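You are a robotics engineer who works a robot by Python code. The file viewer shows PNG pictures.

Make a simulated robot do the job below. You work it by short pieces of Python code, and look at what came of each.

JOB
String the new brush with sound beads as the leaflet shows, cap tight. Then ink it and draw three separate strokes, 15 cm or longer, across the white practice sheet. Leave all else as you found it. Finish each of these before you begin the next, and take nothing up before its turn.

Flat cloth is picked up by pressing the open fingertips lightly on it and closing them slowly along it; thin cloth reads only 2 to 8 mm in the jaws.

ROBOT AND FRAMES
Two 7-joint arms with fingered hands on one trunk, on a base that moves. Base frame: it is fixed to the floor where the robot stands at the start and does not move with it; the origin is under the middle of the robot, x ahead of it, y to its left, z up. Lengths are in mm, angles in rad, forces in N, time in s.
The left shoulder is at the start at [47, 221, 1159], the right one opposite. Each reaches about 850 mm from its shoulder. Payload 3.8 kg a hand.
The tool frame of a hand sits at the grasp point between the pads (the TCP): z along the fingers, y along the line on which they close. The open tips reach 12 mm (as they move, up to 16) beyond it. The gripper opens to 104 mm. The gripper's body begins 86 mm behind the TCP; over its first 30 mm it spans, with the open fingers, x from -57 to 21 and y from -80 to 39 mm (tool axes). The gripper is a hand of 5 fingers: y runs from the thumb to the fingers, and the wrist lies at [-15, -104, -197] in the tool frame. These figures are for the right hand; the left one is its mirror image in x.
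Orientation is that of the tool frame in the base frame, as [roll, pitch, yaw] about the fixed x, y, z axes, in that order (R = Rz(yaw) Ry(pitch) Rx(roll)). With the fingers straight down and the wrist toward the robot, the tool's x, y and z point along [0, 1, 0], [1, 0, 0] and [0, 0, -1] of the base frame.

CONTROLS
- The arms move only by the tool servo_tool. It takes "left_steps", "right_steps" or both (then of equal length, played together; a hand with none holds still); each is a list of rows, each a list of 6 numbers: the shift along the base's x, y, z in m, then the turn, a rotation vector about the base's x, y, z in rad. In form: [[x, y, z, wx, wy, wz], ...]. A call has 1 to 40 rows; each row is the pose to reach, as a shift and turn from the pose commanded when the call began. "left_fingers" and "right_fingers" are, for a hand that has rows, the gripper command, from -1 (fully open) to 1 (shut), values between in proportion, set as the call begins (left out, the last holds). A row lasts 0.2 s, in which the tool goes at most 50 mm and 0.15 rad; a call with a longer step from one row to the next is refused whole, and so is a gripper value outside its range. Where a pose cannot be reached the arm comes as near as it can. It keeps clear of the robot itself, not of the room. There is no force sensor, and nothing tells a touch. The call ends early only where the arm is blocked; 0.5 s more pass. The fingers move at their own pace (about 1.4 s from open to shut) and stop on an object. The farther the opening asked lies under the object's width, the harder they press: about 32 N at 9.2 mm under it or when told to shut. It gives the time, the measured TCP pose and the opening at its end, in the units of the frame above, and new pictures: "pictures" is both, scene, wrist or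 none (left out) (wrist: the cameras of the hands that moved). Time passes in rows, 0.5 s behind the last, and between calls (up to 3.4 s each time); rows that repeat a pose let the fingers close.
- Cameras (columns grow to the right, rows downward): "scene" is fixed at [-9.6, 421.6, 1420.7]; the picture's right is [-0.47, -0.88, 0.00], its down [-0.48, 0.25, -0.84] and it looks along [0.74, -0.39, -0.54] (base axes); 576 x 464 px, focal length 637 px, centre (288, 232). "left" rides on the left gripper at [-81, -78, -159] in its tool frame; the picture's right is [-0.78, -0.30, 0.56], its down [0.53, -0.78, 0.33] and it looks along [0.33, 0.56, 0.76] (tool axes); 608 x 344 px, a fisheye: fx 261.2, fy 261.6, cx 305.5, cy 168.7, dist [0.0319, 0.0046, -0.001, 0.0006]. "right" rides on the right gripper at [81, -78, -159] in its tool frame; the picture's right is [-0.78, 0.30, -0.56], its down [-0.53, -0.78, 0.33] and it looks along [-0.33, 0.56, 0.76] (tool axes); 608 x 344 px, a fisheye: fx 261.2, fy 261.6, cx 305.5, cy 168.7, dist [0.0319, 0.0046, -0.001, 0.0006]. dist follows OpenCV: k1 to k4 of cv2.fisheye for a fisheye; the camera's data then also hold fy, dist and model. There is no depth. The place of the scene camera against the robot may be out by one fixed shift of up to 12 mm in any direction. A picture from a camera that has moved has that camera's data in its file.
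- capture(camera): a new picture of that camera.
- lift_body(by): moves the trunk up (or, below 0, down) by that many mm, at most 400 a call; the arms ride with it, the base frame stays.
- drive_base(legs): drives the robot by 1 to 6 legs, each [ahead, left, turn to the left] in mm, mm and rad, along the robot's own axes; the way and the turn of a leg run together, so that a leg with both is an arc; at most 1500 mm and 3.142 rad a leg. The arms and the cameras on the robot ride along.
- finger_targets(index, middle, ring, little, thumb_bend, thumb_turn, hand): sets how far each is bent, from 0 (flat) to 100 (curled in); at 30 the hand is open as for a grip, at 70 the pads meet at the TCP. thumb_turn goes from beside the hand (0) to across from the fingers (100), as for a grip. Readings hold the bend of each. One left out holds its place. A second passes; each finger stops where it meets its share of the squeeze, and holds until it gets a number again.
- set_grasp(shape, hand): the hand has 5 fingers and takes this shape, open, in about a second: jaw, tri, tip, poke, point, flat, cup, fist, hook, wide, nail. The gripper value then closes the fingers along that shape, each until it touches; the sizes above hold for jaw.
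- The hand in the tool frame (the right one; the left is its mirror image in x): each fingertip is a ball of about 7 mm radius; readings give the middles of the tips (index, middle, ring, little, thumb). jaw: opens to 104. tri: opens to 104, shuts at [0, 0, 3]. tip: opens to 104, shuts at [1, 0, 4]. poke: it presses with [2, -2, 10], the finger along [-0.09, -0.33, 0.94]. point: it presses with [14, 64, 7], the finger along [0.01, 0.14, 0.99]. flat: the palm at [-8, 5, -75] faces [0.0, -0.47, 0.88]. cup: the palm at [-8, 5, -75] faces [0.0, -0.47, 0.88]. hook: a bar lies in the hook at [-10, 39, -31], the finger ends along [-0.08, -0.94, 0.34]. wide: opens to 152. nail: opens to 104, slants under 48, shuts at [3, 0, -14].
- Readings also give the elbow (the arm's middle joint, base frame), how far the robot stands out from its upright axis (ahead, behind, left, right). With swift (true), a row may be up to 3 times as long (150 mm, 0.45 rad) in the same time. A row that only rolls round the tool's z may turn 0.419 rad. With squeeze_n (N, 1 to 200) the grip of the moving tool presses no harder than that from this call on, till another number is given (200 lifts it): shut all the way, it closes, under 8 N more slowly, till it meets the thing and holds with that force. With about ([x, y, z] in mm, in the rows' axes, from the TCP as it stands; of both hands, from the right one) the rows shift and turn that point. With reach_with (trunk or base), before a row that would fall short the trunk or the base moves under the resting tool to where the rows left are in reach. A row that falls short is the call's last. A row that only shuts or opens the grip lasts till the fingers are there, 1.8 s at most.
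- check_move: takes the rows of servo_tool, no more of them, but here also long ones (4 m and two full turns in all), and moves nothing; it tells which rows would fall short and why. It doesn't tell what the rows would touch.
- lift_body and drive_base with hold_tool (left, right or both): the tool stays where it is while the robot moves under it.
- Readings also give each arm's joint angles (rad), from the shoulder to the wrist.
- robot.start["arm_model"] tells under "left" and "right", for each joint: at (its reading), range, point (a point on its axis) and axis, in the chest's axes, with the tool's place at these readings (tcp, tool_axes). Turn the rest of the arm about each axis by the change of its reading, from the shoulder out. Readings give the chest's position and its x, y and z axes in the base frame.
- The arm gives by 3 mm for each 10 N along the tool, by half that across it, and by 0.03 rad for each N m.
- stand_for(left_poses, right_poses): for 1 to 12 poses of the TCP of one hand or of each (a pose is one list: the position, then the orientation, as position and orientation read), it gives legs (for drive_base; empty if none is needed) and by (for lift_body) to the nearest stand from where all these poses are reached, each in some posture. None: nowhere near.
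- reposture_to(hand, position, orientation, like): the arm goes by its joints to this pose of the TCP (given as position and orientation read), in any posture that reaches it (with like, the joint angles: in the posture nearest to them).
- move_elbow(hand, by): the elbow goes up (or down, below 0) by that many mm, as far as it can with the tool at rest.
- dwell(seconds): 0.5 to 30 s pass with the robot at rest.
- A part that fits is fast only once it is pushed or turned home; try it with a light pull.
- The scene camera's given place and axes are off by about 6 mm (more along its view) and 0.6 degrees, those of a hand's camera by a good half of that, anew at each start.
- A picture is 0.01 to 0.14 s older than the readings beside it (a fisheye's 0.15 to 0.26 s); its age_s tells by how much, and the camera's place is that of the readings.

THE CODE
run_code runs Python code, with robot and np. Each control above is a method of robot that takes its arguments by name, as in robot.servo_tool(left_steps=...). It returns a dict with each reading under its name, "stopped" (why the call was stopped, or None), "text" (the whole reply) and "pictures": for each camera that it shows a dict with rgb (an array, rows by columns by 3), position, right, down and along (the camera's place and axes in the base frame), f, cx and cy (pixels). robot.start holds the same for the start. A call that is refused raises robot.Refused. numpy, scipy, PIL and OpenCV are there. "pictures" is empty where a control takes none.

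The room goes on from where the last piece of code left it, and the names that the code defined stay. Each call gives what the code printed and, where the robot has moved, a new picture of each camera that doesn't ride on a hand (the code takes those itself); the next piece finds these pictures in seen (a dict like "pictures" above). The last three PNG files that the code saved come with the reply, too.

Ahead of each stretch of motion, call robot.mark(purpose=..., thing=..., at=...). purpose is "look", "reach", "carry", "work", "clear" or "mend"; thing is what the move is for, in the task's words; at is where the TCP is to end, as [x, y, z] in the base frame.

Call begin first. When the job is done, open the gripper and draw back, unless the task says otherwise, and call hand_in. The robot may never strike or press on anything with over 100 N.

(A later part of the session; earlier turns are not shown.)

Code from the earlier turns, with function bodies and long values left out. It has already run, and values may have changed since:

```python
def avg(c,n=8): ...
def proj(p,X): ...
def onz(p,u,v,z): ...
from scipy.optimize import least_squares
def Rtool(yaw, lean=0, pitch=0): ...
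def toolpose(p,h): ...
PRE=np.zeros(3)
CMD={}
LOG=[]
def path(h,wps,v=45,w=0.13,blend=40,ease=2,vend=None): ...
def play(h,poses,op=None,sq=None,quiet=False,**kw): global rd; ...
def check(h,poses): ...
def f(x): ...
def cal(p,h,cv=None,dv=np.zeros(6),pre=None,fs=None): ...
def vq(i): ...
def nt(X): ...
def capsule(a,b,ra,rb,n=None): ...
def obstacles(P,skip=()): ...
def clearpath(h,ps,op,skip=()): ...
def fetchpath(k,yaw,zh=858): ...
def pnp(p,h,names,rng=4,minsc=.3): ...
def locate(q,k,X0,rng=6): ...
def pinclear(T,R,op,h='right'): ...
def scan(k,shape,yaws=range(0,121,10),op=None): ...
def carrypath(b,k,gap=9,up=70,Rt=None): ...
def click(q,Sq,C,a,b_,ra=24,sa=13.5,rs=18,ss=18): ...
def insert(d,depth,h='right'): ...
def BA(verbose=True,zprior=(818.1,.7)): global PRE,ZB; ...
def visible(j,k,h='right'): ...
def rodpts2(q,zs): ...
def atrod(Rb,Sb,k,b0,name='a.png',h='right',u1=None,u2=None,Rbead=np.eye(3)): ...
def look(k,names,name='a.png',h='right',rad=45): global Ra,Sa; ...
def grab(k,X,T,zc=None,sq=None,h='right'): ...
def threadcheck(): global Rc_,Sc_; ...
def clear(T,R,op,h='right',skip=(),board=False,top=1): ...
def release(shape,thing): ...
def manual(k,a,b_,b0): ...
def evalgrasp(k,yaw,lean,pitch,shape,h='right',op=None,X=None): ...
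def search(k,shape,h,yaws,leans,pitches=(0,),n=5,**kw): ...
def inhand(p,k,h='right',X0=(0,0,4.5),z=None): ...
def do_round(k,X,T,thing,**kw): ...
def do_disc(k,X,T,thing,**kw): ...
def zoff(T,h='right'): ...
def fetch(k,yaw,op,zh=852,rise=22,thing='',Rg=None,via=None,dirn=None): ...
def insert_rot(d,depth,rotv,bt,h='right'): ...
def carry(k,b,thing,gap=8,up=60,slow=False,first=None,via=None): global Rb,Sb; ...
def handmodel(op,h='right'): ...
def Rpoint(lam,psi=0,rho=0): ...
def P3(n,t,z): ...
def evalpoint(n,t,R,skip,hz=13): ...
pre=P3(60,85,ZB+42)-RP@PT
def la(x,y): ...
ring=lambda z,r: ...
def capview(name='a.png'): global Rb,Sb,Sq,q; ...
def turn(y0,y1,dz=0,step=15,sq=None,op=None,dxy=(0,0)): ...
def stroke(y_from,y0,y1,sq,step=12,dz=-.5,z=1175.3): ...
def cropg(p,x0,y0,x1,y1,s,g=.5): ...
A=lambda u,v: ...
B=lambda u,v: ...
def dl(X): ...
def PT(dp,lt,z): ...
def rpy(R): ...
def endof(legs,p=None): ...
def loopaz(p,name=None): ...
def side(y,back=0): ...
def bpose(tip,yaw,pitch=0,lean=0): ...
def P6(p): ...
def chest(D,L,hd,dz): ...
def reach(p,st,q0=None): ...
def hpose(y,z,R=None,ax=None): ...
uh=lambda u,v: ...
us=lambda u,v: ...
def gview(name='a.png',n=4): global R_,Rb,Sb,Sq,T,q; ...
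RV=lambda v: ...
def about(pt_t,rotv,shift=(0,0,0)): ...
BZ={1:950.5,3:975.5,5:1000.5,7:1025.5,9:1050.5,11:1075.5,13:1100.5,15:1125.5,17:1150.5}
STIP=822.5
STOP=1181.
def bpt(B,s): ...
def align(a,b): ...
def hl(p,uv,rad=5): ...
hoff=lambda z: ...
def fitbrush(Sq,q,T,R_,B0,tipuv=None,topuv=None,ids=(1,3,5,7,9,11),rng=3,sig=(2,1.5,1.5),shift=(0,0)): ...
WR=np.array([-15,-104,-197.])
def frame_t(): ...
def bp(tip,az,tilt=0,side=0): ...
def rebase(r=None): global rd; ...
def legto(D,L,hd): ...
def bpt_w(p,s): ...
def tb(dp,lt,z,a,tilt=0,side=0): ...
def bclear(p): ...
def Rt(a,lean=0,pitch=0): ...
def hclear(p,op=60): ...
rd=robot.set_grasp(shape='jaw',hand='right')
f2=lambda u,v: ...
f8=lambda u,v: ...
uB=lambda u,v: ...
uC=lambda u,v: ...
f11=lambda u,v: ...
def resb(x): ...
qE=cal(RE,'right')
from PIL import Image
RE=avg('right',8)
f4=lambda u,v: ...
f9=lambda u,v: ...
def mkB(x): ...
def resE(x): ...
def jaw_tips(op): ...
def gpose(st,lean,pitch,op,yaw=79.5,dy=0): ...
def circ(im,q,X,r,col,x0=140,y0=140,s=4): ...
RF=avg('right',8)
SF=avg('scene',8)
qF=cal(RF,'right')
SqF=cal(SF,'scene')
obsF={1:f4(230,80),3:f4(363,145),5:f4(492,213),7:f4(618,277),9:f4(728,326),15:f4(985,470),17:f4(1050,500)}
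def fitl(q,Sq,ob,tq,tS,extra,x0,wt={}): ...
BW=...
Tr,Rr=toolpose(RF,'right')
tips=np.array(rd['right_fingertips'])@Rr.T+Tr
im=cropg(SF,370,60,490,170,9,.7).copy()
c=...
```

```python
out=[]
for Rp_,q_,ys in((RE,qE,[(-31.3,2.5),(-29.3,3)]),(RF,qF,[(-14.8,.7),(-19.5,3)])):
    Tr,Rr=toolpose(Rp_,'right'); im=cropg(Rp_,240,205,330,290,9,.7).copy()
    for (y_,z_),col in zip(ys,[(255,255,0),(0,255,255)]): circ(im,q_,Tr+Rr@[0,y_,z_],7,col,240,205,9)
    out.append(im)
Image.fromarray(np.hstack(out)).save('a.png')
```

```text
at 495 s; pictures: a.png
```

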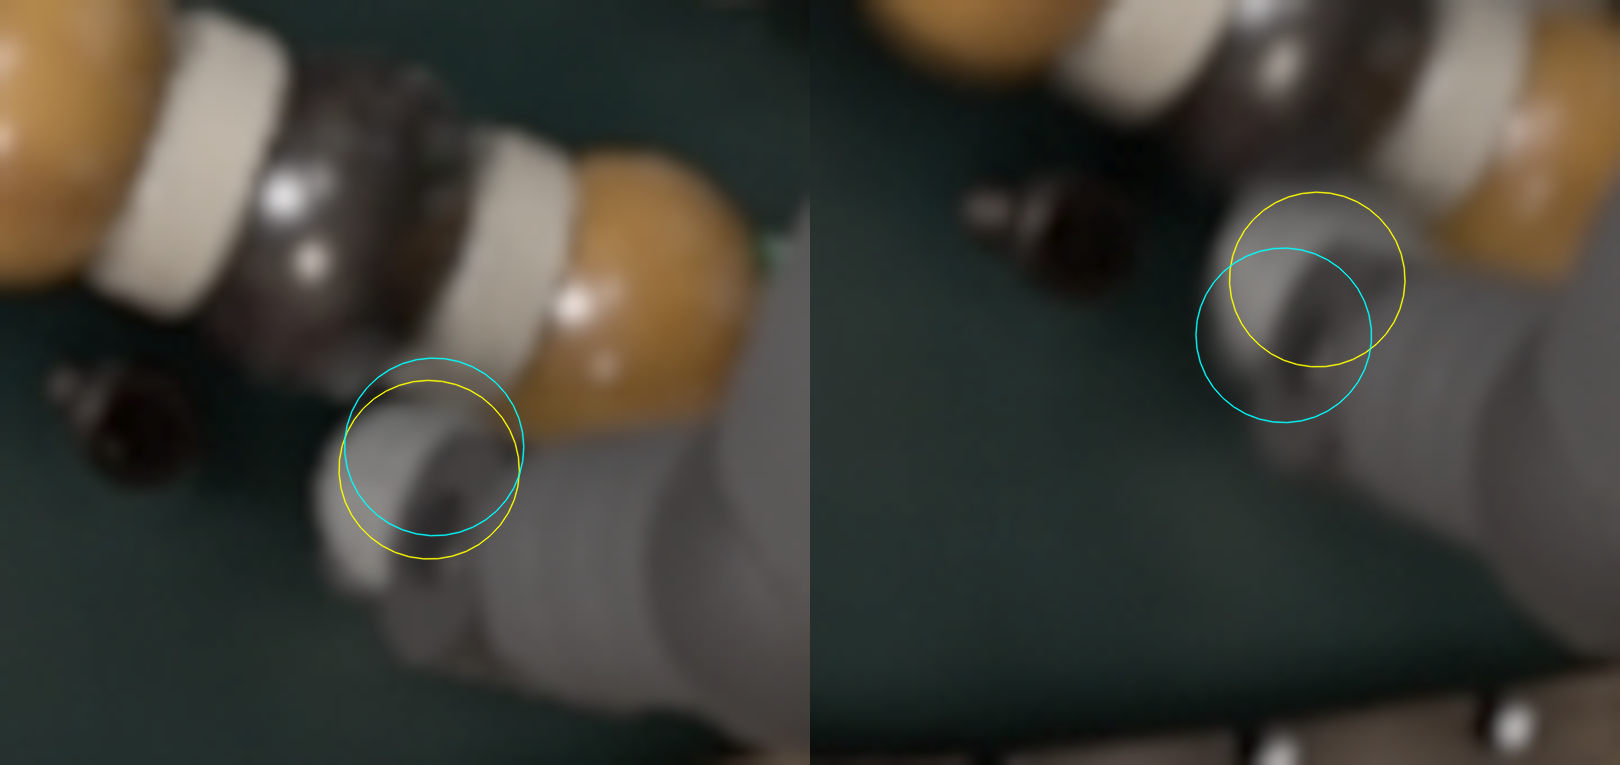

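```python
D=[]
for h,T0,R0,T,R,r in LOG:
    if h!='right': continue
    t=np.array(r['right_fingertips']); D.append((r['clock'],r['right_shape'],r['right_opening'],round(t[0,1]-t[4,1]-14,1),round(t[0,1]+t[4,1],1),t[4,2],r['right_bend'][0],r['right_bend'][4]))
for d in D[::3][:30]: print(d)
print('...')
for d in D[-45:]: print(d)
```

```text
(5.2, 'tip', 37.3, np.float64(38.1), np.float64(-0.5), np.float64(3.1), 55.0, 55.0)
(11.1, 'tip', 22.6, np.float64(21.1), np.float64(-4.1), np.float64(3.1), 62.0, 60.0)
(19.0, 'tip', 33.5, np.float64(33.4), np.float64(-1.8), np.float64(2.4), 57.0, 56.0)
(30.1, 'nail', 29.7, np.float64(32.2), np.float64(0.0), np.float64(-15.5), 70.0, 50.0)
(33.2, 'nail', 19.0, np.float64(20.1), np.float64(-4.1), np.float64(-15.1), 73.0, 50.0)
(38.9, 'nail', 15.4, np.float64(17.5), np.float64(-1.5), np.float64(-13.9), 73.0, 50.0)
(46.0, 'tip', 21.5, np.float64(22.2), np.float64(-0.4), np.float64(2.3), 61.0, 63.0)
(55.3, 'tip', 30.3, np.float64(34.8), np.float64(0.2), np.float64(2.2), 57.0, 59.0)
(58.6, 'tip', 28.2, np.float64(20.5), np.float64(-0.3), np.float64(2.0), 63.0, 60.0)
(64.5, 'nail', 32.2, np.float64(33.7), np.float64(-1.1), np.float64(-14.8), 70.0, 50.0)
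(71.3, 'nail', 16.0, np.float64(18.2), np.float64(-1.6), np.float64(-15.2), 73.0, 50.0)
(78.6, 'tip', 21.9, np.float64(20.8), np.float64(-2.6), np.float64(3.8), 61.0, 61.0)
(89.3, 'nail', 31.3, np.float64(32.3), np.float64(-0.7), np.float64(-14.8), 70.0, 50.0)
(96.0, 'nail', 15.9, np.float64(17.7), np.float64(-2.9), np.float64(-14.7), 73.0, 50.0)
(102.8, 'tip', 37.5, np.float64(37.2), np.float64(-0.8), np.float64(3.3), 55.0, 56.0)
(109.8, 'tip', 24.5, np.float64(22.8), np.float64(1.0), np.float64(1.7), 61.0, 61.0)
(117.7, 'nail', 15.3, np.float64(17.7), np.float64(-1.7), np.float64(-14.9), 73.0, 50.0)
(128.0, 'tip', 37.4, np.float64(36.8), np.float64(-0.4), np.float64(2.7), 56.0, 56.0)
(133.6, 'tip', 22.8, np.float64(25.1), np.float64(-0.5), np.float64(3.7), 60.0, 61.0)
(141.1, 'nail', 30.6, np.float64(30.3), np.float64(-0.7), np.float64(-15.0), 70.0, 50.0)
(147.5, 'nail', 16.1, np.float64(17.7), np.float64(-1.7), np.float64(-15.1), 73.0, 50.0)
(155.6, 'tip', 20.6, np.float64(22.7), np.float64(-2.1), np.float64(3.4), 61.0, 62.0)
(165.6, 'nail', 30.7, np.float64(32.0), np.float64(-0.8), np.float64(-15.6), 70.0, 50.0)
(171.9, 'nail', 15.6, np.float64(18.5), np.float64(-1.3), np.float64(-15.0), 73.0, 50.0)
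(178.8, 'tip', 30.1, np.float64(35.1), np.float64(-0.5), np.float64(2.9), 56.0, 58.0)
(184.8, 'tip', 21.9, np.float64(22.3), np.float64(-3.5), np.float64(2.5), 62.0, 62.0)
(226.9, 'nail', 15.5, np.float64(17.5), np.float64(-1.7), np.float64(-15.8), 73.0, 50.0)
(237.2, 'tip', 36.5, np.float64(36.8), np.float64(-0.8), np.float64(2.6), 56.0, 56.0)
(243.8, 'tip', 25.0, np.float64(22.9), np.float64(0.3), np.float64(2.6), 61.0, 61.0)
(251.2, 'nail', 31.6, np.float64(30.9), np.float64(0.9), np.float64(-15.3), 70.0, 50.0)
...
(336.9, 'tri', 17.5, np.float64(18.6), np.float64(-2.0), np.float64(3.6), 63.0, 62.0)
(340.7, 'tri', 14.4, np.float64(18.1), np.float64(-1.5), np.float64(3.2), 63.0, 63.0)
(342.4, 'tri', 42.0, np.float64(43.3), np.float64(-0.9), np.float64(2.9), 53.0, 53.0)
(345.4, 'tri', 42.0, np.float64(43.3), np.float64(-0.9), np.float64(2.9), 53.0, 53.0)
(347.0, 'tri', 19.5, np.float64(19.9), np.float64(-3.9), np.float64(1.8), 64.0, 61.0)
(351.0, 'tri', 16.4, np.float64(18.1), np.float64(-4.7), np.float64(3.4), 64.0, 62.0)
(352.8, 'tri', 40.9, np.float64(43.6), np.float64(-0.8), np.float64(3.0), 53.0, 54.0)
(355.6, 'tri', 40.8, np.float64(43.6), np.float64(-0.8), np.float64(3.0), 53.0, 54.0)
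(357.0, 'tri', 18.0, np.float64(22.0), np.float64(-9.4), np.float64(2.8), 65.0, 60.0)
(361.0, 'tri', 15.3, np.float64(18.5), np.float64(-6.5), np.float64(3.1), 64.0, 62.0)
(362.8, 'tri', 42.8, np.float64(43.0), np.float64(-1.8), np.float64(2.7), 54.0, 53.0)
(365.8, 'tri', 42.6, np.float64(43.0), np.float64(-1.8), np.float64(2.7), 54.0, 53.0)
(367.3, 'tri', 19.0, np.float64(21.5), np.float64(-4.3), np.float64(3.2), 63.0, 61.0)
(372.0, 'tri', 18.0, np.float64(19.1), np.float64(-2.9), np.float64(3.2), 64.0, 61.0)
(373.8, 'tri', 41.9, np.float64(42.6), np.float64(-1.0), np.float64(3.3), 54.0, 54.0)
(376.6, 'tri', 41.9, np.float64(42.6), np.float64(-1.0), np.float64(3.3), 54.0, 54.0)
(378.4, 'tri', 17.7, np.float64(18.8), np.float64(-1.2), np.float64(3.1), 63.0, 62.0)
(383.3, 'tri', 0.0, np.float64(-10.5), np.float64(7.9), np.float64(1.1), 69.0, 71.0)
(385.7, 'tri', 0.0, np.float64(-18.1), np.float64(10.3), np.float64(-2.0), 71.0, 73.0)
(388.5, 'tri', 45.8, np.float64(47.3), np.float64(-0.9), np.float64(3.7), 52.0, 53.0)
(390.0, 'tri', 18.5, np.float64(19.9), np.float64(-0.9), np.float64(2.6), 62.0, 63.0)
(392.4, 'tri', 13.3, np.float64(17.2), np.float64(0.6), np.float64(3.0), 64.0, 65.0)
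(394.1, 'tri', 0.2, np.float64(-7.6), np.float64(10.8), np.float64(1.3), 65.0, 70.0)
(399.3, 'tri', 0.2, np.float64(-19.8), np.float64(12.2), np.float64(-2.0), 71.0, 71.0)
(402.1, 'tip', 40.9, np.float64(43.0), np.float64(-1.0), np.float64(2.5), 53.0, 55.0)
(403.9, 'tip', 17.9, np.float64(19.8), np.float64(1.0), np.float64(2.4), 62.0, 62.0)
(406.0, 'tip', 0.0, np.float64(-2.0), np.float64(2.2), np.float64(3.2), 67.0, 70.0)
(410.6, 'tip', 0.0, np.float64(-39.9), np.float64(-2.1), np.float64(-5.9), 77.0, 79.0)
(413.7, 'tri', 45.6, np.float64(46.8), np.float64(0.0), np.float64(3.1), 53.0, 53.0)
(415.7, 'tri', 13.1, np.float64(-1.8), np.float64(6.6), np.float64(-2.8), 70.0, 80.0)
(426.5, 'tri', 0.1, np.float64(-39.0), np.float64(14.6), np.float64(-8.2), 74.0, 79.0)
(430.3, 'hook', 39.9, np.float64(-30.3), np.float64(82.1), np.float64(-42.3), 59.0, 76.0)
(431.7, 'hook', 19.0, np.float64(-50.1), np.float64(60.1), np.float64(-41.7), 81.0, 76.0)
(437.6, 'fingers', 61.4, np.float64(-82.3), np.float64(38.3), np.float64(-44.8), 93.0, 81.0)
(439.1, 'fingers', 60.7, np.float64(-82.0), np.float64(39.4), np.float64(-45.3), 94.0, 81.0)
(442.2, 'fingers', 59.2, np.float64(-80.1), np.float64(43.3), np.float64(-45.6), 94.0, 81.0)
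(477.2, 'fingers', 53.9, np.float64(-72.3), np.float64(47.9), np.float64(-44.1), 100.0, 81.0)
(482.4, 'jaw', 58.8, np.float64(59.9), np.float64(-1.3), np.float64(3.0), 47.0, 49.0)
(484.3, 'jaw', 40.4, np.float64(42.8), np.float64(-1.2), np.float64(2.3), 54.0, 55.0)
(485.7, 'jaw', 37.0, np.float64(39.1), np.float64(-0.9), np.float64(3.0), 55.0, 56.0)
(487.1, 'jaw', 11.1, np.float64(19.6), np.float64(-13.8), np.float64(3.7), 67.0, 61.0)
(488.9, 'jaw', 0.0, np.float64(-57.0), np.float64(3.8), np.float64(-13.9), 78.0, 87.0)
(491.4, 'jaw', 41.6, np.float64(42.4), np.float64(-6.2), np.float64(2.5), 56.0, 53.0)
(492.9, 'jaw', 39.7, np.float64(40.7), np.float64(-1.7), np.float64(2.8), 55.0, 55.0)
(493.8, 'jaw', 26.0, np.float64(19.3), np.float64(3.7), np.float64(0.7), 62.0, 61.0)
at 495 s; pictures: none, as the robot has not moved
```

```python
robot.mark(purpose='mend',thing='brush',at=CMD['right'][0].tolist())
r=play('right',[tuple(CMD['right'])]*3,op=12,sq=12)
print(r['right_fingertips'],r['right_bend'])
RG=avg('right',8); qG=cal(RG,'right'); SG=avg('scene',8); SqG=cal(SG,'scene')
Image.fromarray(cropg(RG,140,140,440,330,4,.7)).save('a.png')
Image.fromarray(cropg(SG,370,60,490,170,9,.7)).save('b.png')
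```

```text
t=496.9 rows=3 pos=[1177.6 -584.9  818.9] err=[ 1.29 -0.48 -0.26] rot=[0.61 0.62 9.4 ] open=16.4 tips=[6.4, 14.8, 4.2],[0.2, -15.5, 3.4] stopped=None
[[6.4, 14.8, 4.2], [-10.8, 15.8, 3.6], [-28.1, 16.2, 2.2], [-43.5, 15.0, -12.2], [0.2, -15.5, 3.4]] [65.0, 63.0, 62.0, 65.0, 64.0, 100.0]
at 497 s; pictures: scene, a.png, b.png
```

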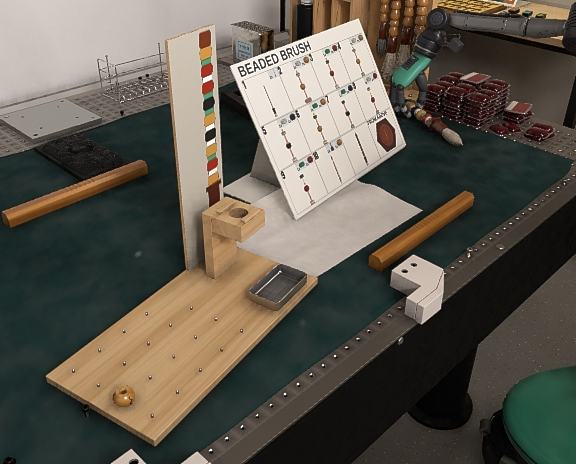

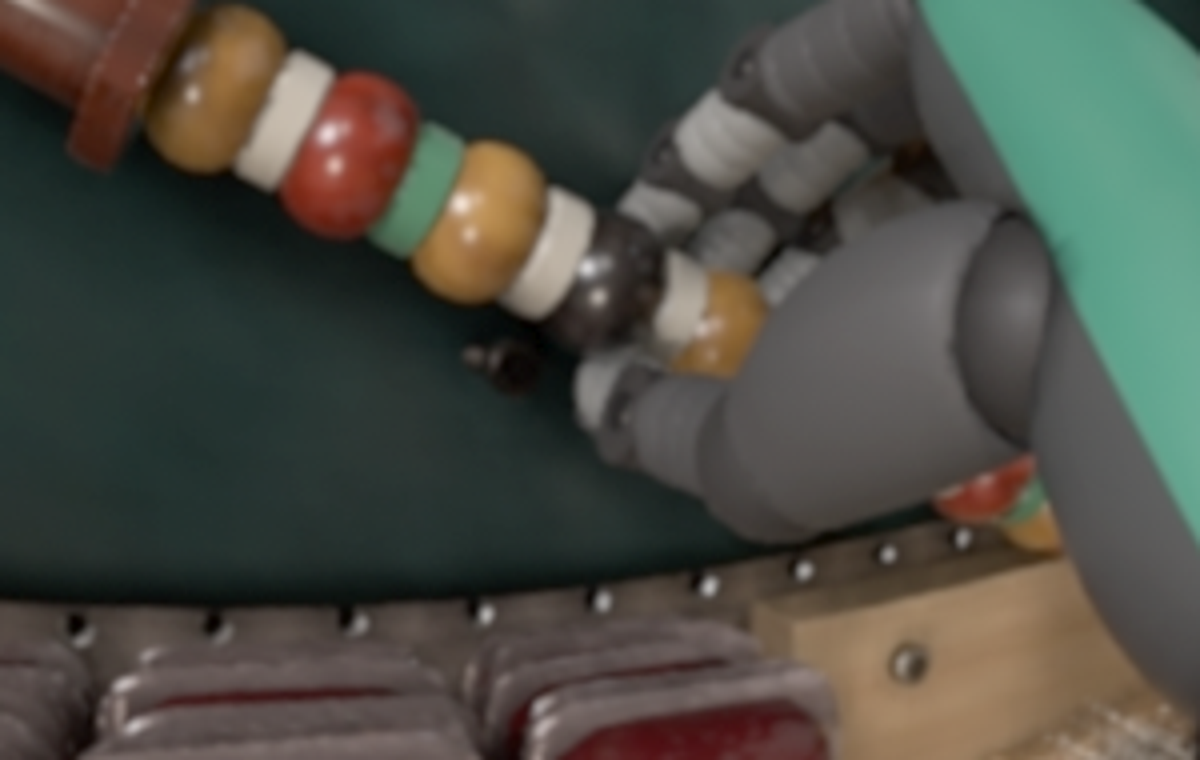

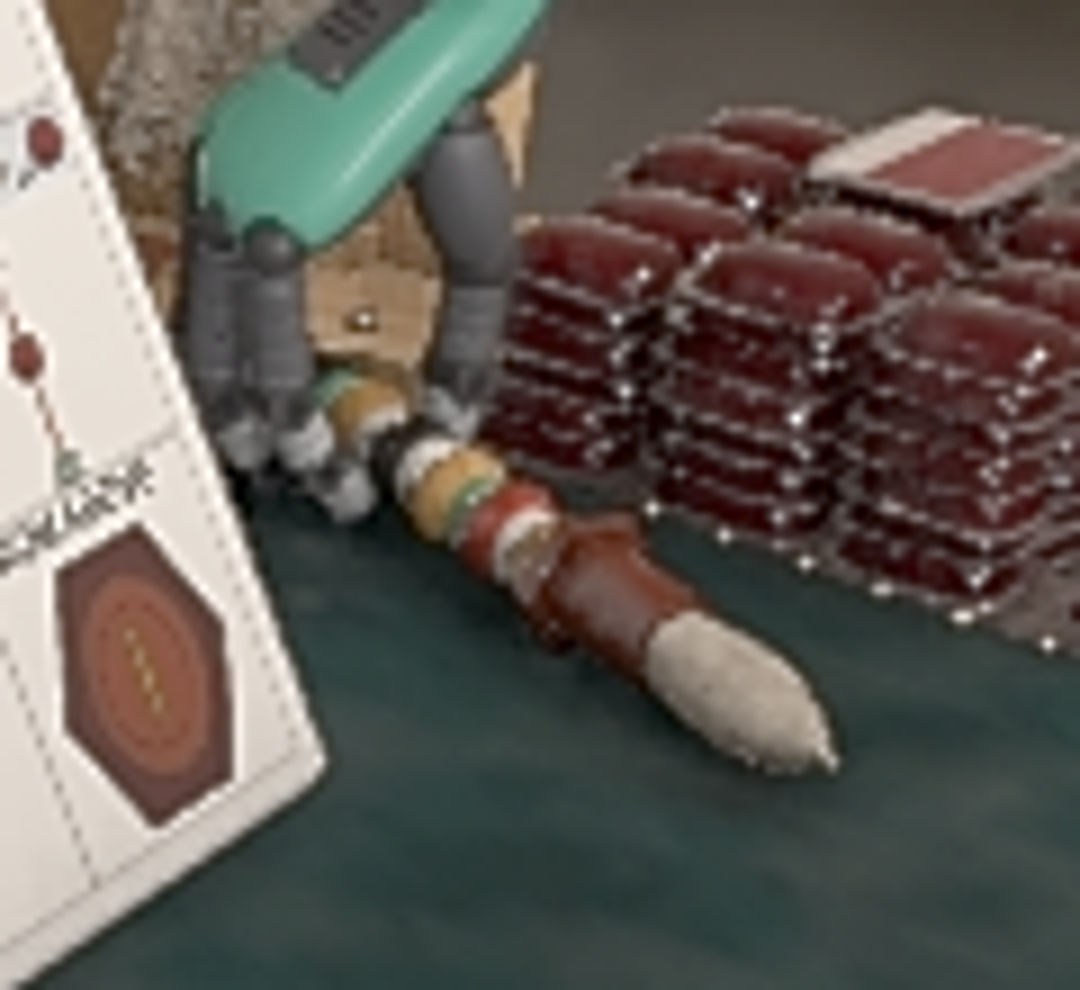

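```python
T,R=CMD['right']
robot.mark(purpose='mend',thing='brush',at=(T+[0,0,12]).tolist())
r=play('right',[(T+[0,0,z],R) for z in (2,5.5,9.5,12)])
print(r['right_fingertips'],r['right_bend'])
RH=avg('right',8); qH=cal(RH,'right'); SH=avg('scene',8); SqH=cal(SH,'scene')
Image.fromarray(cropg(RH,0,0,608,344,2,.7)).save('a.png')
Image.fromarray(cropg(SH,370,60,490,170,9,.7)).save('b.png')
Image.fromarray(cropg(RH,140,140,440,330,4,.7)).save('c.png')
```

```text
t=498.2 rows=4 pos=[1177.4 -584.9  831.1] err=[ 1.09 -0.48 -0.06] rot=[0.8 1.6 0.4] open=15.6 tips=[6.1, 15.7, 4.1],[1.3, -14.3, 3.9] stopped=None
[[6.1, 15.7, 4.1], [-10.4, 14.9, 4.3], [-28.0, 11.9, 1.5], [-43.3, 12.7, -11.7], [1.3, -14.3, 3.9]] [63.0, 64.0, 66.0, 67.0, 65.0, 100.0]
at 499 s; pictures: scene, a.png, b.png, c.png
```

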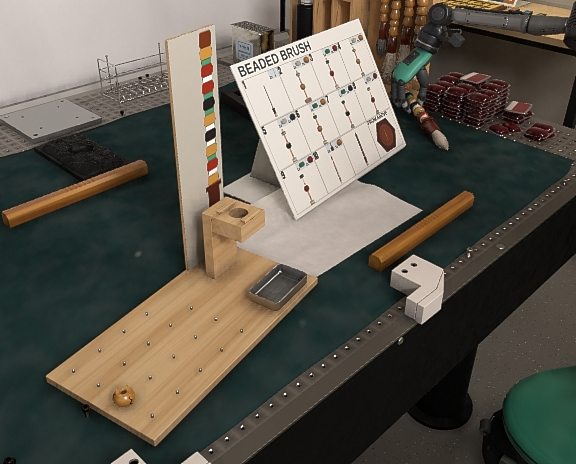

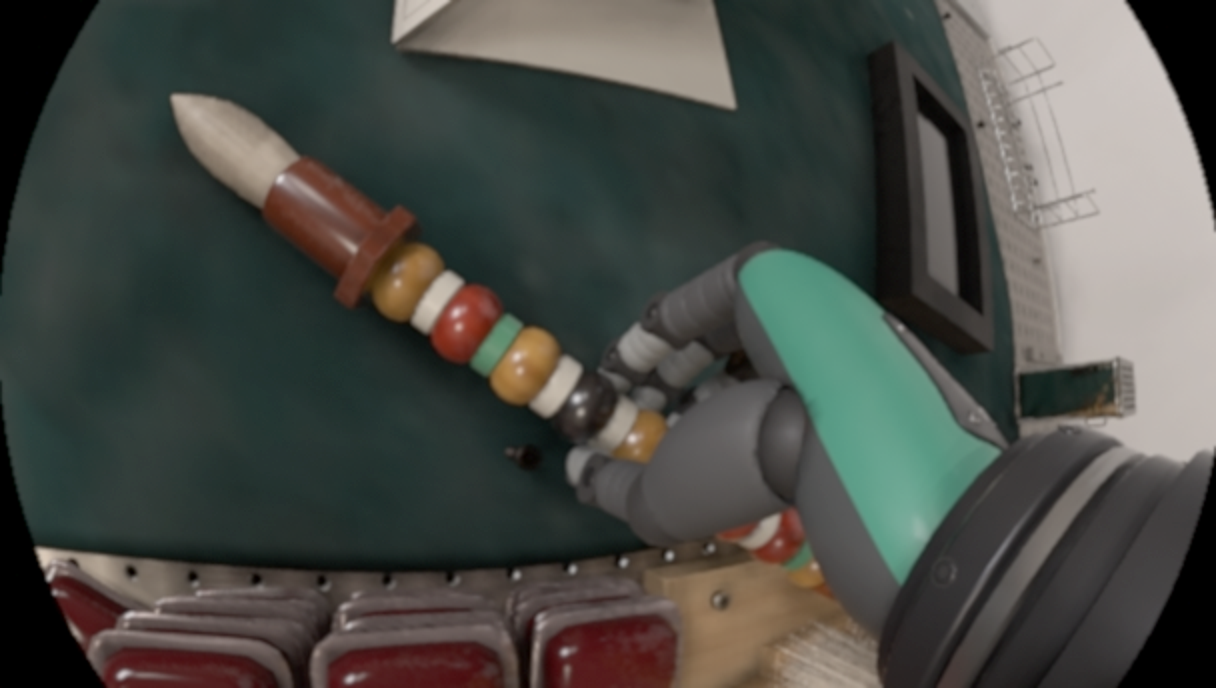

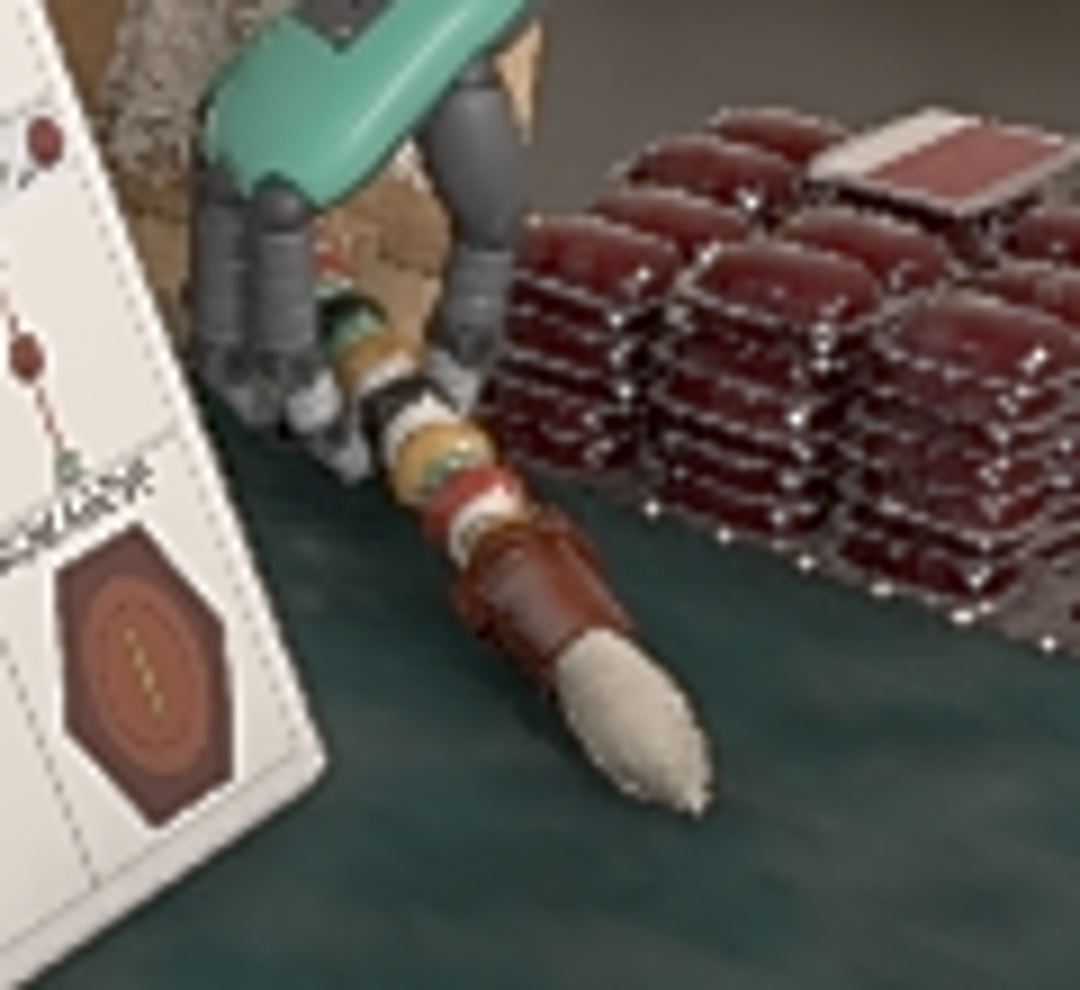

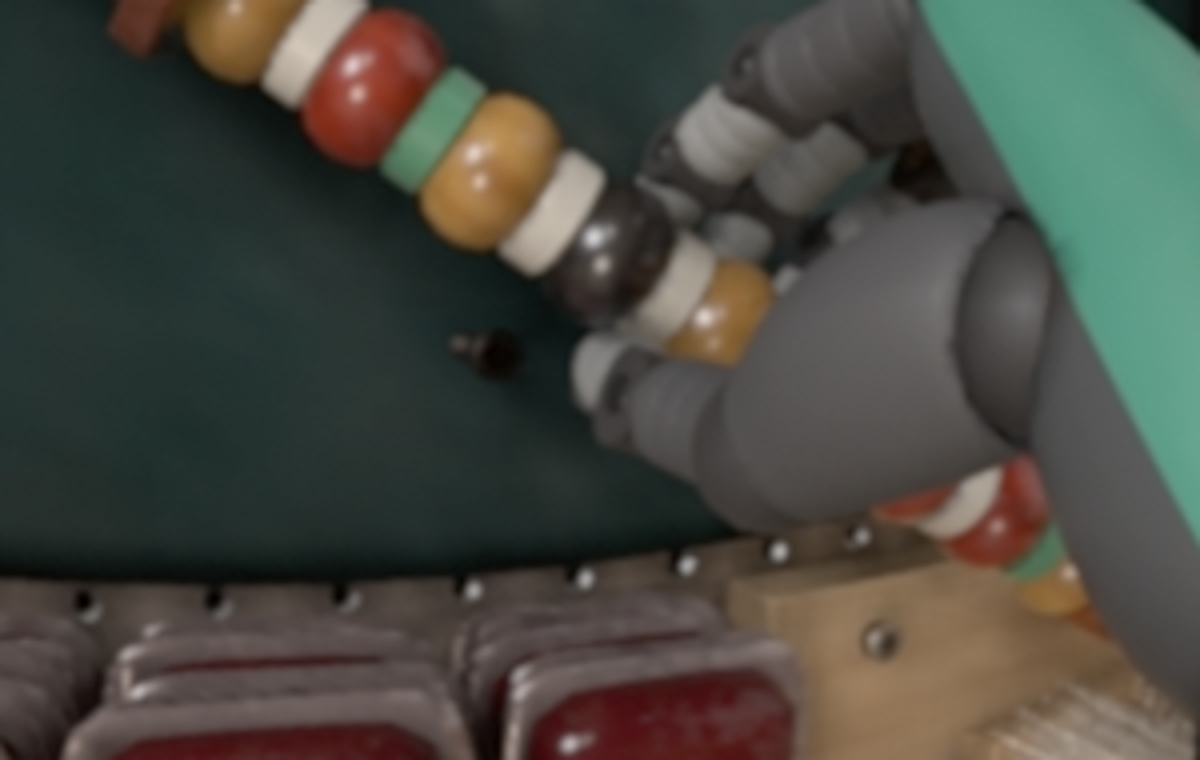

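```python
obsH={1:f2(407,282),3:f4(373,87),5:f4(490,172),7:f4(610,253),9:f4(722,322),15:f4(997,510),17:f4(1062,568)}
BW=fitl(qH,SqH,obsH,f2(171,95),f9(702,812),[(1025.5,f9(405,415)),(1050.5,f9(375,365))],np.r_[1152,-580,830,-.3,0.1],{9:1.5,15:2,17:3})
Tr,Rr=toolpose(RH,'right')
for ss in [STIP,860,938,1013,1025.5,1038,1050.5,1063,1075.5,1181]: print(ss,dl(bpt(BW,ss)),Rr.T@(bpt(BW,ss)-Tr))
print('easel base plate right edge',dl(onz(qH,*f2(393,45),804)),dl(onz(qH,*f2(736,108),804)))
```

```text
[1151.01 -574.61  833.2    -0.27    0.14] [-15.44   7.76] [ 0.4 -1.2 -0.2  0.3  0.9  0.1 -0.6  0.1 -0.4  1.1  0.2 -0.1  0.8 -1.  -0.4  0.5  0.5  0.2  0.7  0.1  0.4  0.8]
822.5 [ 295.95 -775.25  807.47] [215.77  24.63  15.2 ]
860 [ 327.55 -794.8   812.53] [178.72  20.51  11.18]
938 [ 393.27 -835.46  823.07] [101.64  11.94   2.82]
1013 [ 456.47 -874.56  833.2 ] [27.53  3.69 -5.22]
1025.5 [ 467.   -881.08  834.89] [15.18  2.32 -6.56]
1038 [ 477.54 -887.59  836.58] [ 2.83  0.94 -7.9 ]
1050.5 [ 488.07 -894.11  838.27] [-9.53 -0.43 -9.24]
1063 [ 498.6  -900.63  839.95] [-21.88  -1.8  -10.58]
1075.5 [ 509.13 -907.14  841.64] [-34.23  -3.18 -11.92]
1181 [ 598.03 -962.14  855.9 ] [-138.48  -14.77  -23.24]
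easel base plate right edge [ 382.35 -732.09  804.  ] [ 572.69 -705.51  804.  ]
at 499 s; pictures: none, as the robot has not moved
```

```python
T,R=CMD['right']
Ra=Rtool(86,0.5,-10); Ta=PT(476,-858,830)
Rb=Rtool(95,2,-2); Tb=PT(448,-830,824); Tc=PT(446,-829,815)
ps=path('right',[(Ta,Ra),(Tb,Rb),(Tc,Rb)],v=10,w=.045,blend=(12,4),ease=2)
print(len(ps),check('right',ps))
for p in ps[::3]+[ps[-1]]: print(dl(p[0]),dl(p[0]+p[1]@WR),hclear(p,16))
```

```text
11 every row is in reach
right fingertips at the last pose, as now bent (base frame): [[1122.0, -520.0, 811.0], [1139.0, -520.0, 813.0], [1156.0, -521.0, 815.0], [1170.0, -518.0, 829.0], [1128.0, -548.0, 813.0]]
[ 477.8  -887.81  831.05] [ 465.85 -941.15 1047.53] [(128, 'easel', 'palm'), (-18, 'rack', 'wrist'), (11, 'felt', 'index')]
[ 475.41 -862.16  829.99] [ 463.76 -929.07 1042.68] [(104, 'easel', 'palm'), (-4, 'rack', 'wrist'), (11, 'felt', 'index')]
[ 460.65 -842.65  826.71] [ 448.76 -926.83 1033.16] [(84, 'easel', 'index'), (6, 'rack', 'wrist'), (9, 'felt', 'index')]
[ 446.71 -829.35  818.18] [ 435.53 -926.1  1019.09] [(70, 'easel', 'index'), (16, 'rack', 'wrist'), (2, 'felt', 'index')]
[ 446. -829.  815.] [ 434.82 -925.75 1015.91] [(69, 'easel', 'index'), (17, 'rack', 'wrist'), (-1, 'felt', 'index')]
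at 499 s; pictures: scene
```

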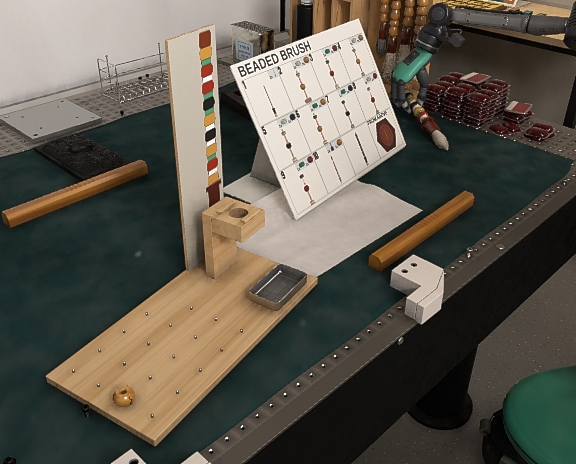

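```python
robot.mark(purpose='mend',thing='brush',at=Tc.tolist())
r=play('right',ps)
print(r['right_fingertips'],r['right_bend'])
RI=avg('right',8); qI2=cal(RI,'right')
Image.fromarray(cropg(RI,0,0,608,344,2,.7)).save('a.png')
Image.fromarray(cropg(RI,140,140,440,330,4,.7)).save('c.png')
```

```text
t=501.6 rows=11 pos=[1128.2 -534.3  816.3] err=[ 0.03 -0.48  1.3 ] rot=[-0.94  2.84  0.3 ] open=12.5 tips=[5.9, 13.1, 4.0],[1.4, -13.4, 3.0] stopped=None
[[5.9, 13.1, 4.0], [-10.3, 12.2, 2.4], [-27.3, 11.0, 0.2], [-43.3, 13.9, -12.0], [1.4, -13.4, 3.0]] [65.0, 66.0, 68.0, 66.0, 65.0, 100.0]
at 502 s; pictures: scene, a.png, c.png
```

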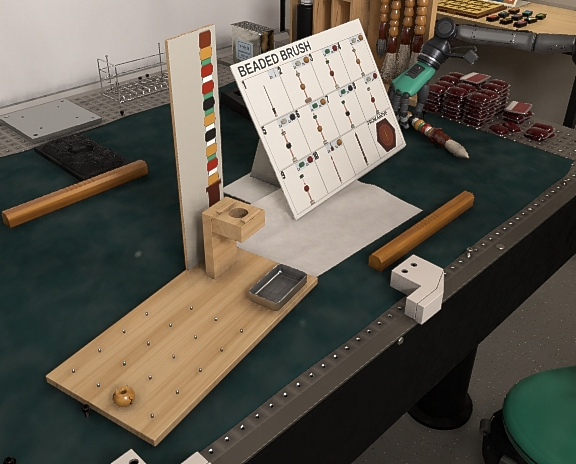

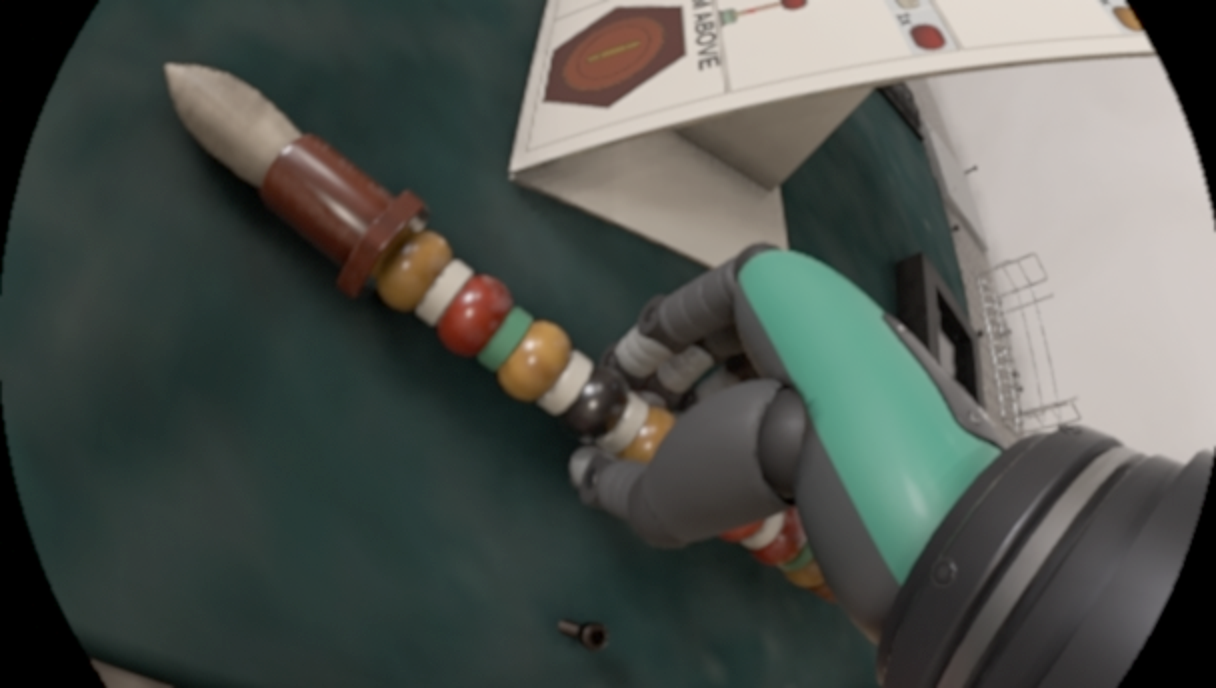

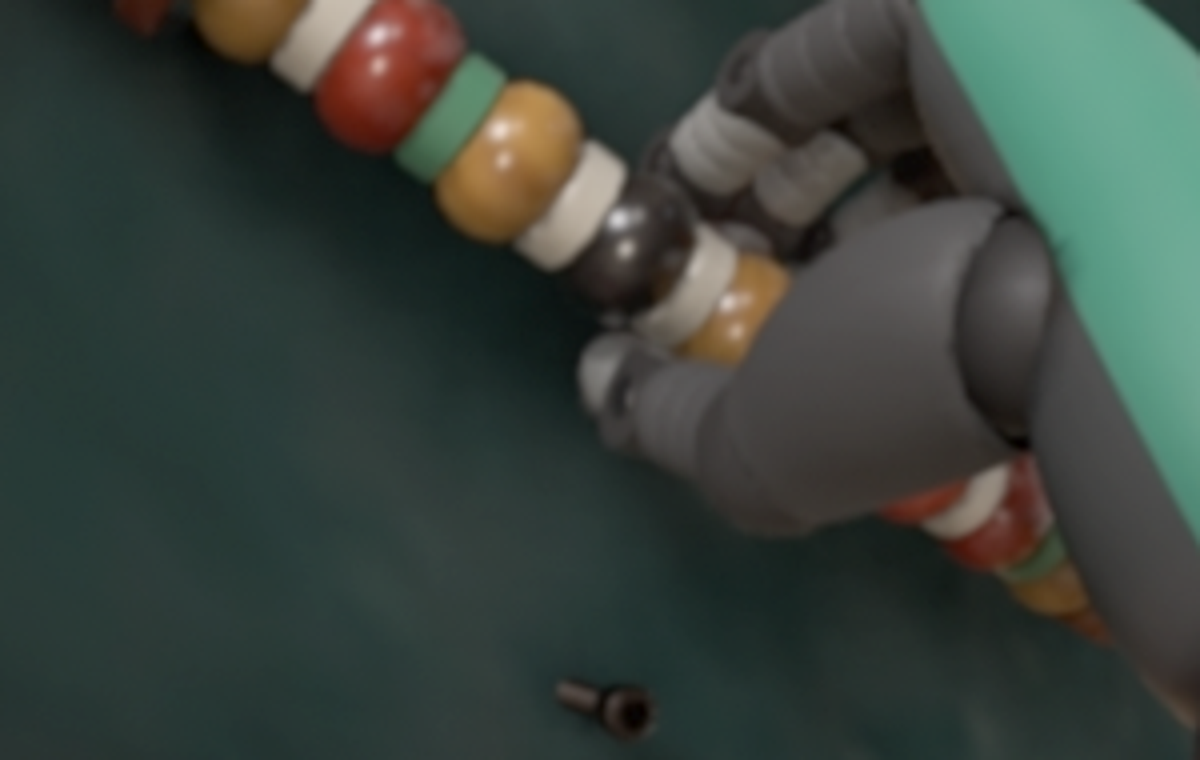

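```python
SI=avg('scene',8); SqI=cal(SI,'scene')
Image.fromarray(cropg(SI,370,60,490,170,9,.7)).save('b.png')
def fith(q,Rp_,ob,tq,x0=None,wt={},show=(STIP,938,1000.5,1025.5,1038,1050.5,1075.5,1181),extra=None):
    Tr,Rr=toolpose(Rp_,'right')
    def mk(x):
        a=np.array([-1,x[3],x[4]]); a=a/np.linalg.norm(a); return (x[:3]+a*(STOP-1038),a)
    def W(B): return (Tr+Rr@B[0],Rr@B[1])
    def res(x):
        B=W(mk(x)); r=[(proj(q,bpt(B,BZ.get(i,i)))-np.array(u))/wt.get(i,.5) for i,u in ob.items()]
        if tq is not None: r.append((proj(q,bpt(B,STIP))-np.array(tq))/1.5)
        if extra:
            for Sq_,ss,uv,w_ in extra: r.append((proj(Sq_,bpt(B,ss))-np.array(uv))/w_)
        return np.concatenate(r)
    s=least_squares(res,np.r_[0,0,-10,0,0.] if x0 is None else x0,loss='soft_l1'); B=mk(s.x); print(s.x.round(3),s.fun.round(1))
    for ss in show: print(ss,'tool',bpt(B,ss),'table',dl(bpt(W(B),ss)))
    return B,W(B)
BT,BW=fith(qI2,RI,{1:f2(414,271),3:f4(390,72),5:f4(509,161),7:f4(632,243),9:f4(735,315),15:f4(997,512),17:f4(1060,570)},f2(167,66),wt={9:1.5,15:2,17:3})
```

```text
[  2.09   1.89 -11.57  -0.1   -0.05] [ 0.5 -1.1 -0.  -0.2  0.6 -0.  -2.8  1.1 -0.   1.2  0.3 -0.9  0.7 -1.7 -0.6  1.1]
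822.5 tool [216.16  23.84  -0.1 ] table [ 236.21 -765.31  808.71]
938 tool [101.42  12.07  -6.25] table [ 346.36 -798.59  818.7 ]
1000.5 tool [39.34  5.71 -9.58] table [ 405.96 -816.61  824.11]
1025.5 tool [ 14.5    3.16 -10.91] table [ 429.8  -823.81  826.27]
1038 tool [  2.09   1.89 -11.57] table [ 441.73 -827.42  827.35]
1050.5 tool [-10.33   0.62 -12.24] table [ 453.65 -831.02  828.43]
1075.5 tool [-35.17  -1.93 -13.57] table [ 477.49 -838.22  830.6 ]
1181 tool [-139.97  -12.67  -19.19] table [ 578.1  -868.63  839.73]
at 502 s; pictures: b.png
```

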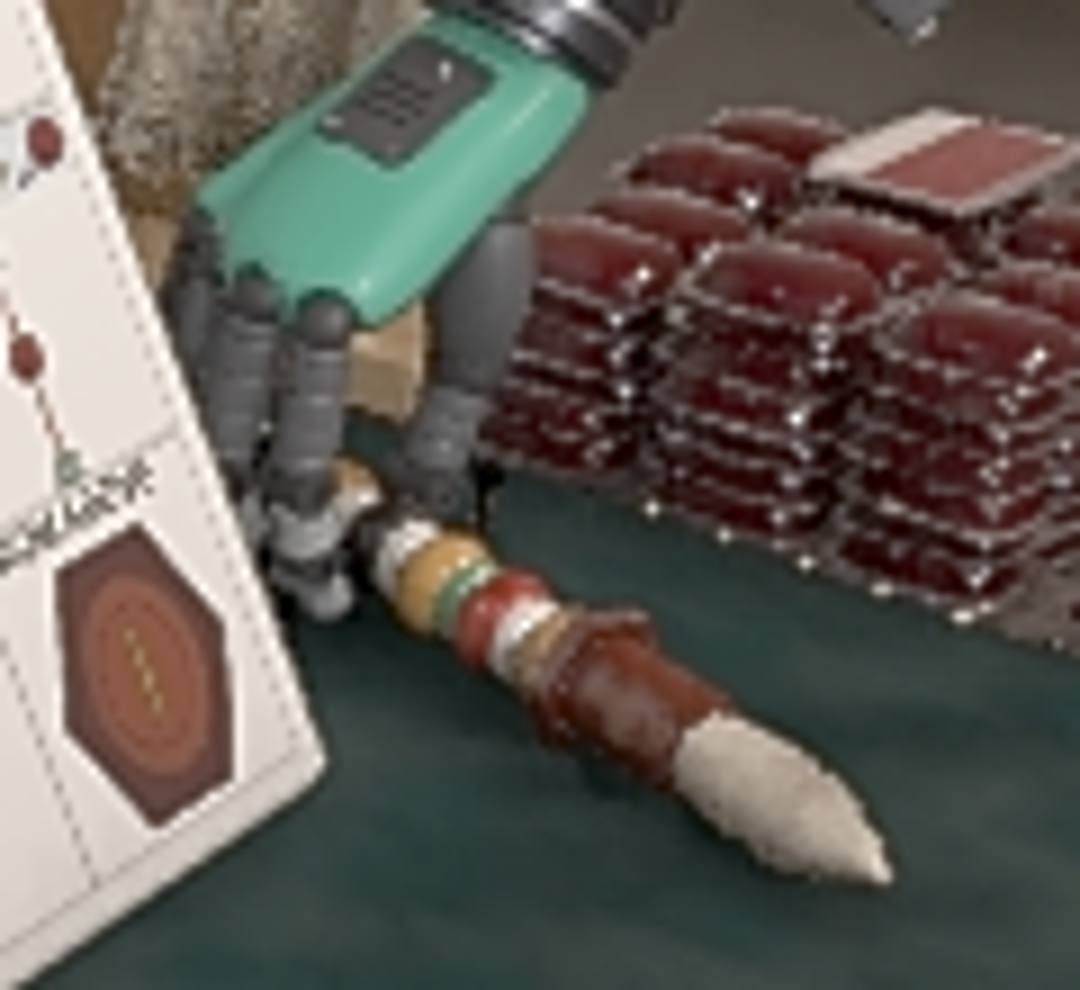

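```python
robot.mark(purpose='mend',thing='brush',at=CMD['right'][0].tolist())
r=play('right',[tuple(CMD['right'])]*5,op=0,sq=22)
print(r['right_fingertips'],r['right_bend'])
RJ=avg('right',8); qJ=cal(RJ,'right'); SJ=avg('scene',8); SqJ=cal(SJ,'scene')
Image.fromarray(cropg(RJ,0,0,608,344,2,.7)).save('a.png')
Image.fromarray(cropg(SJ,370,60,490,170,9,.7)).save('b.png')
Image.fromarray(cropg(RJ,140,140,440,330,4,.7)).save('c.png')
```

```text
t=504.2 rows=5 pos=[1127.7 -536.3  817.7] err=[-0.47 -2.48  2.7 ] rot=[-0.59 -1.15 -1.7 ] open=0.5 tips=[7.4, 7.8, 5.2],[0.2, -14.5, 3.6] stopped=None
[[7.4, 7.8, 5.2], [-10.9, 4.3, 3.7], [-27.2, 3.2, 0.2], [-42.8, 5.2, -12.2], [0.2, -14.5, 3.6]] [66.0, 71.0, 71.0, 71.0, 66.0, 100.0]
at 506 s; pictures: scene, a.png, b.png, c.png
```

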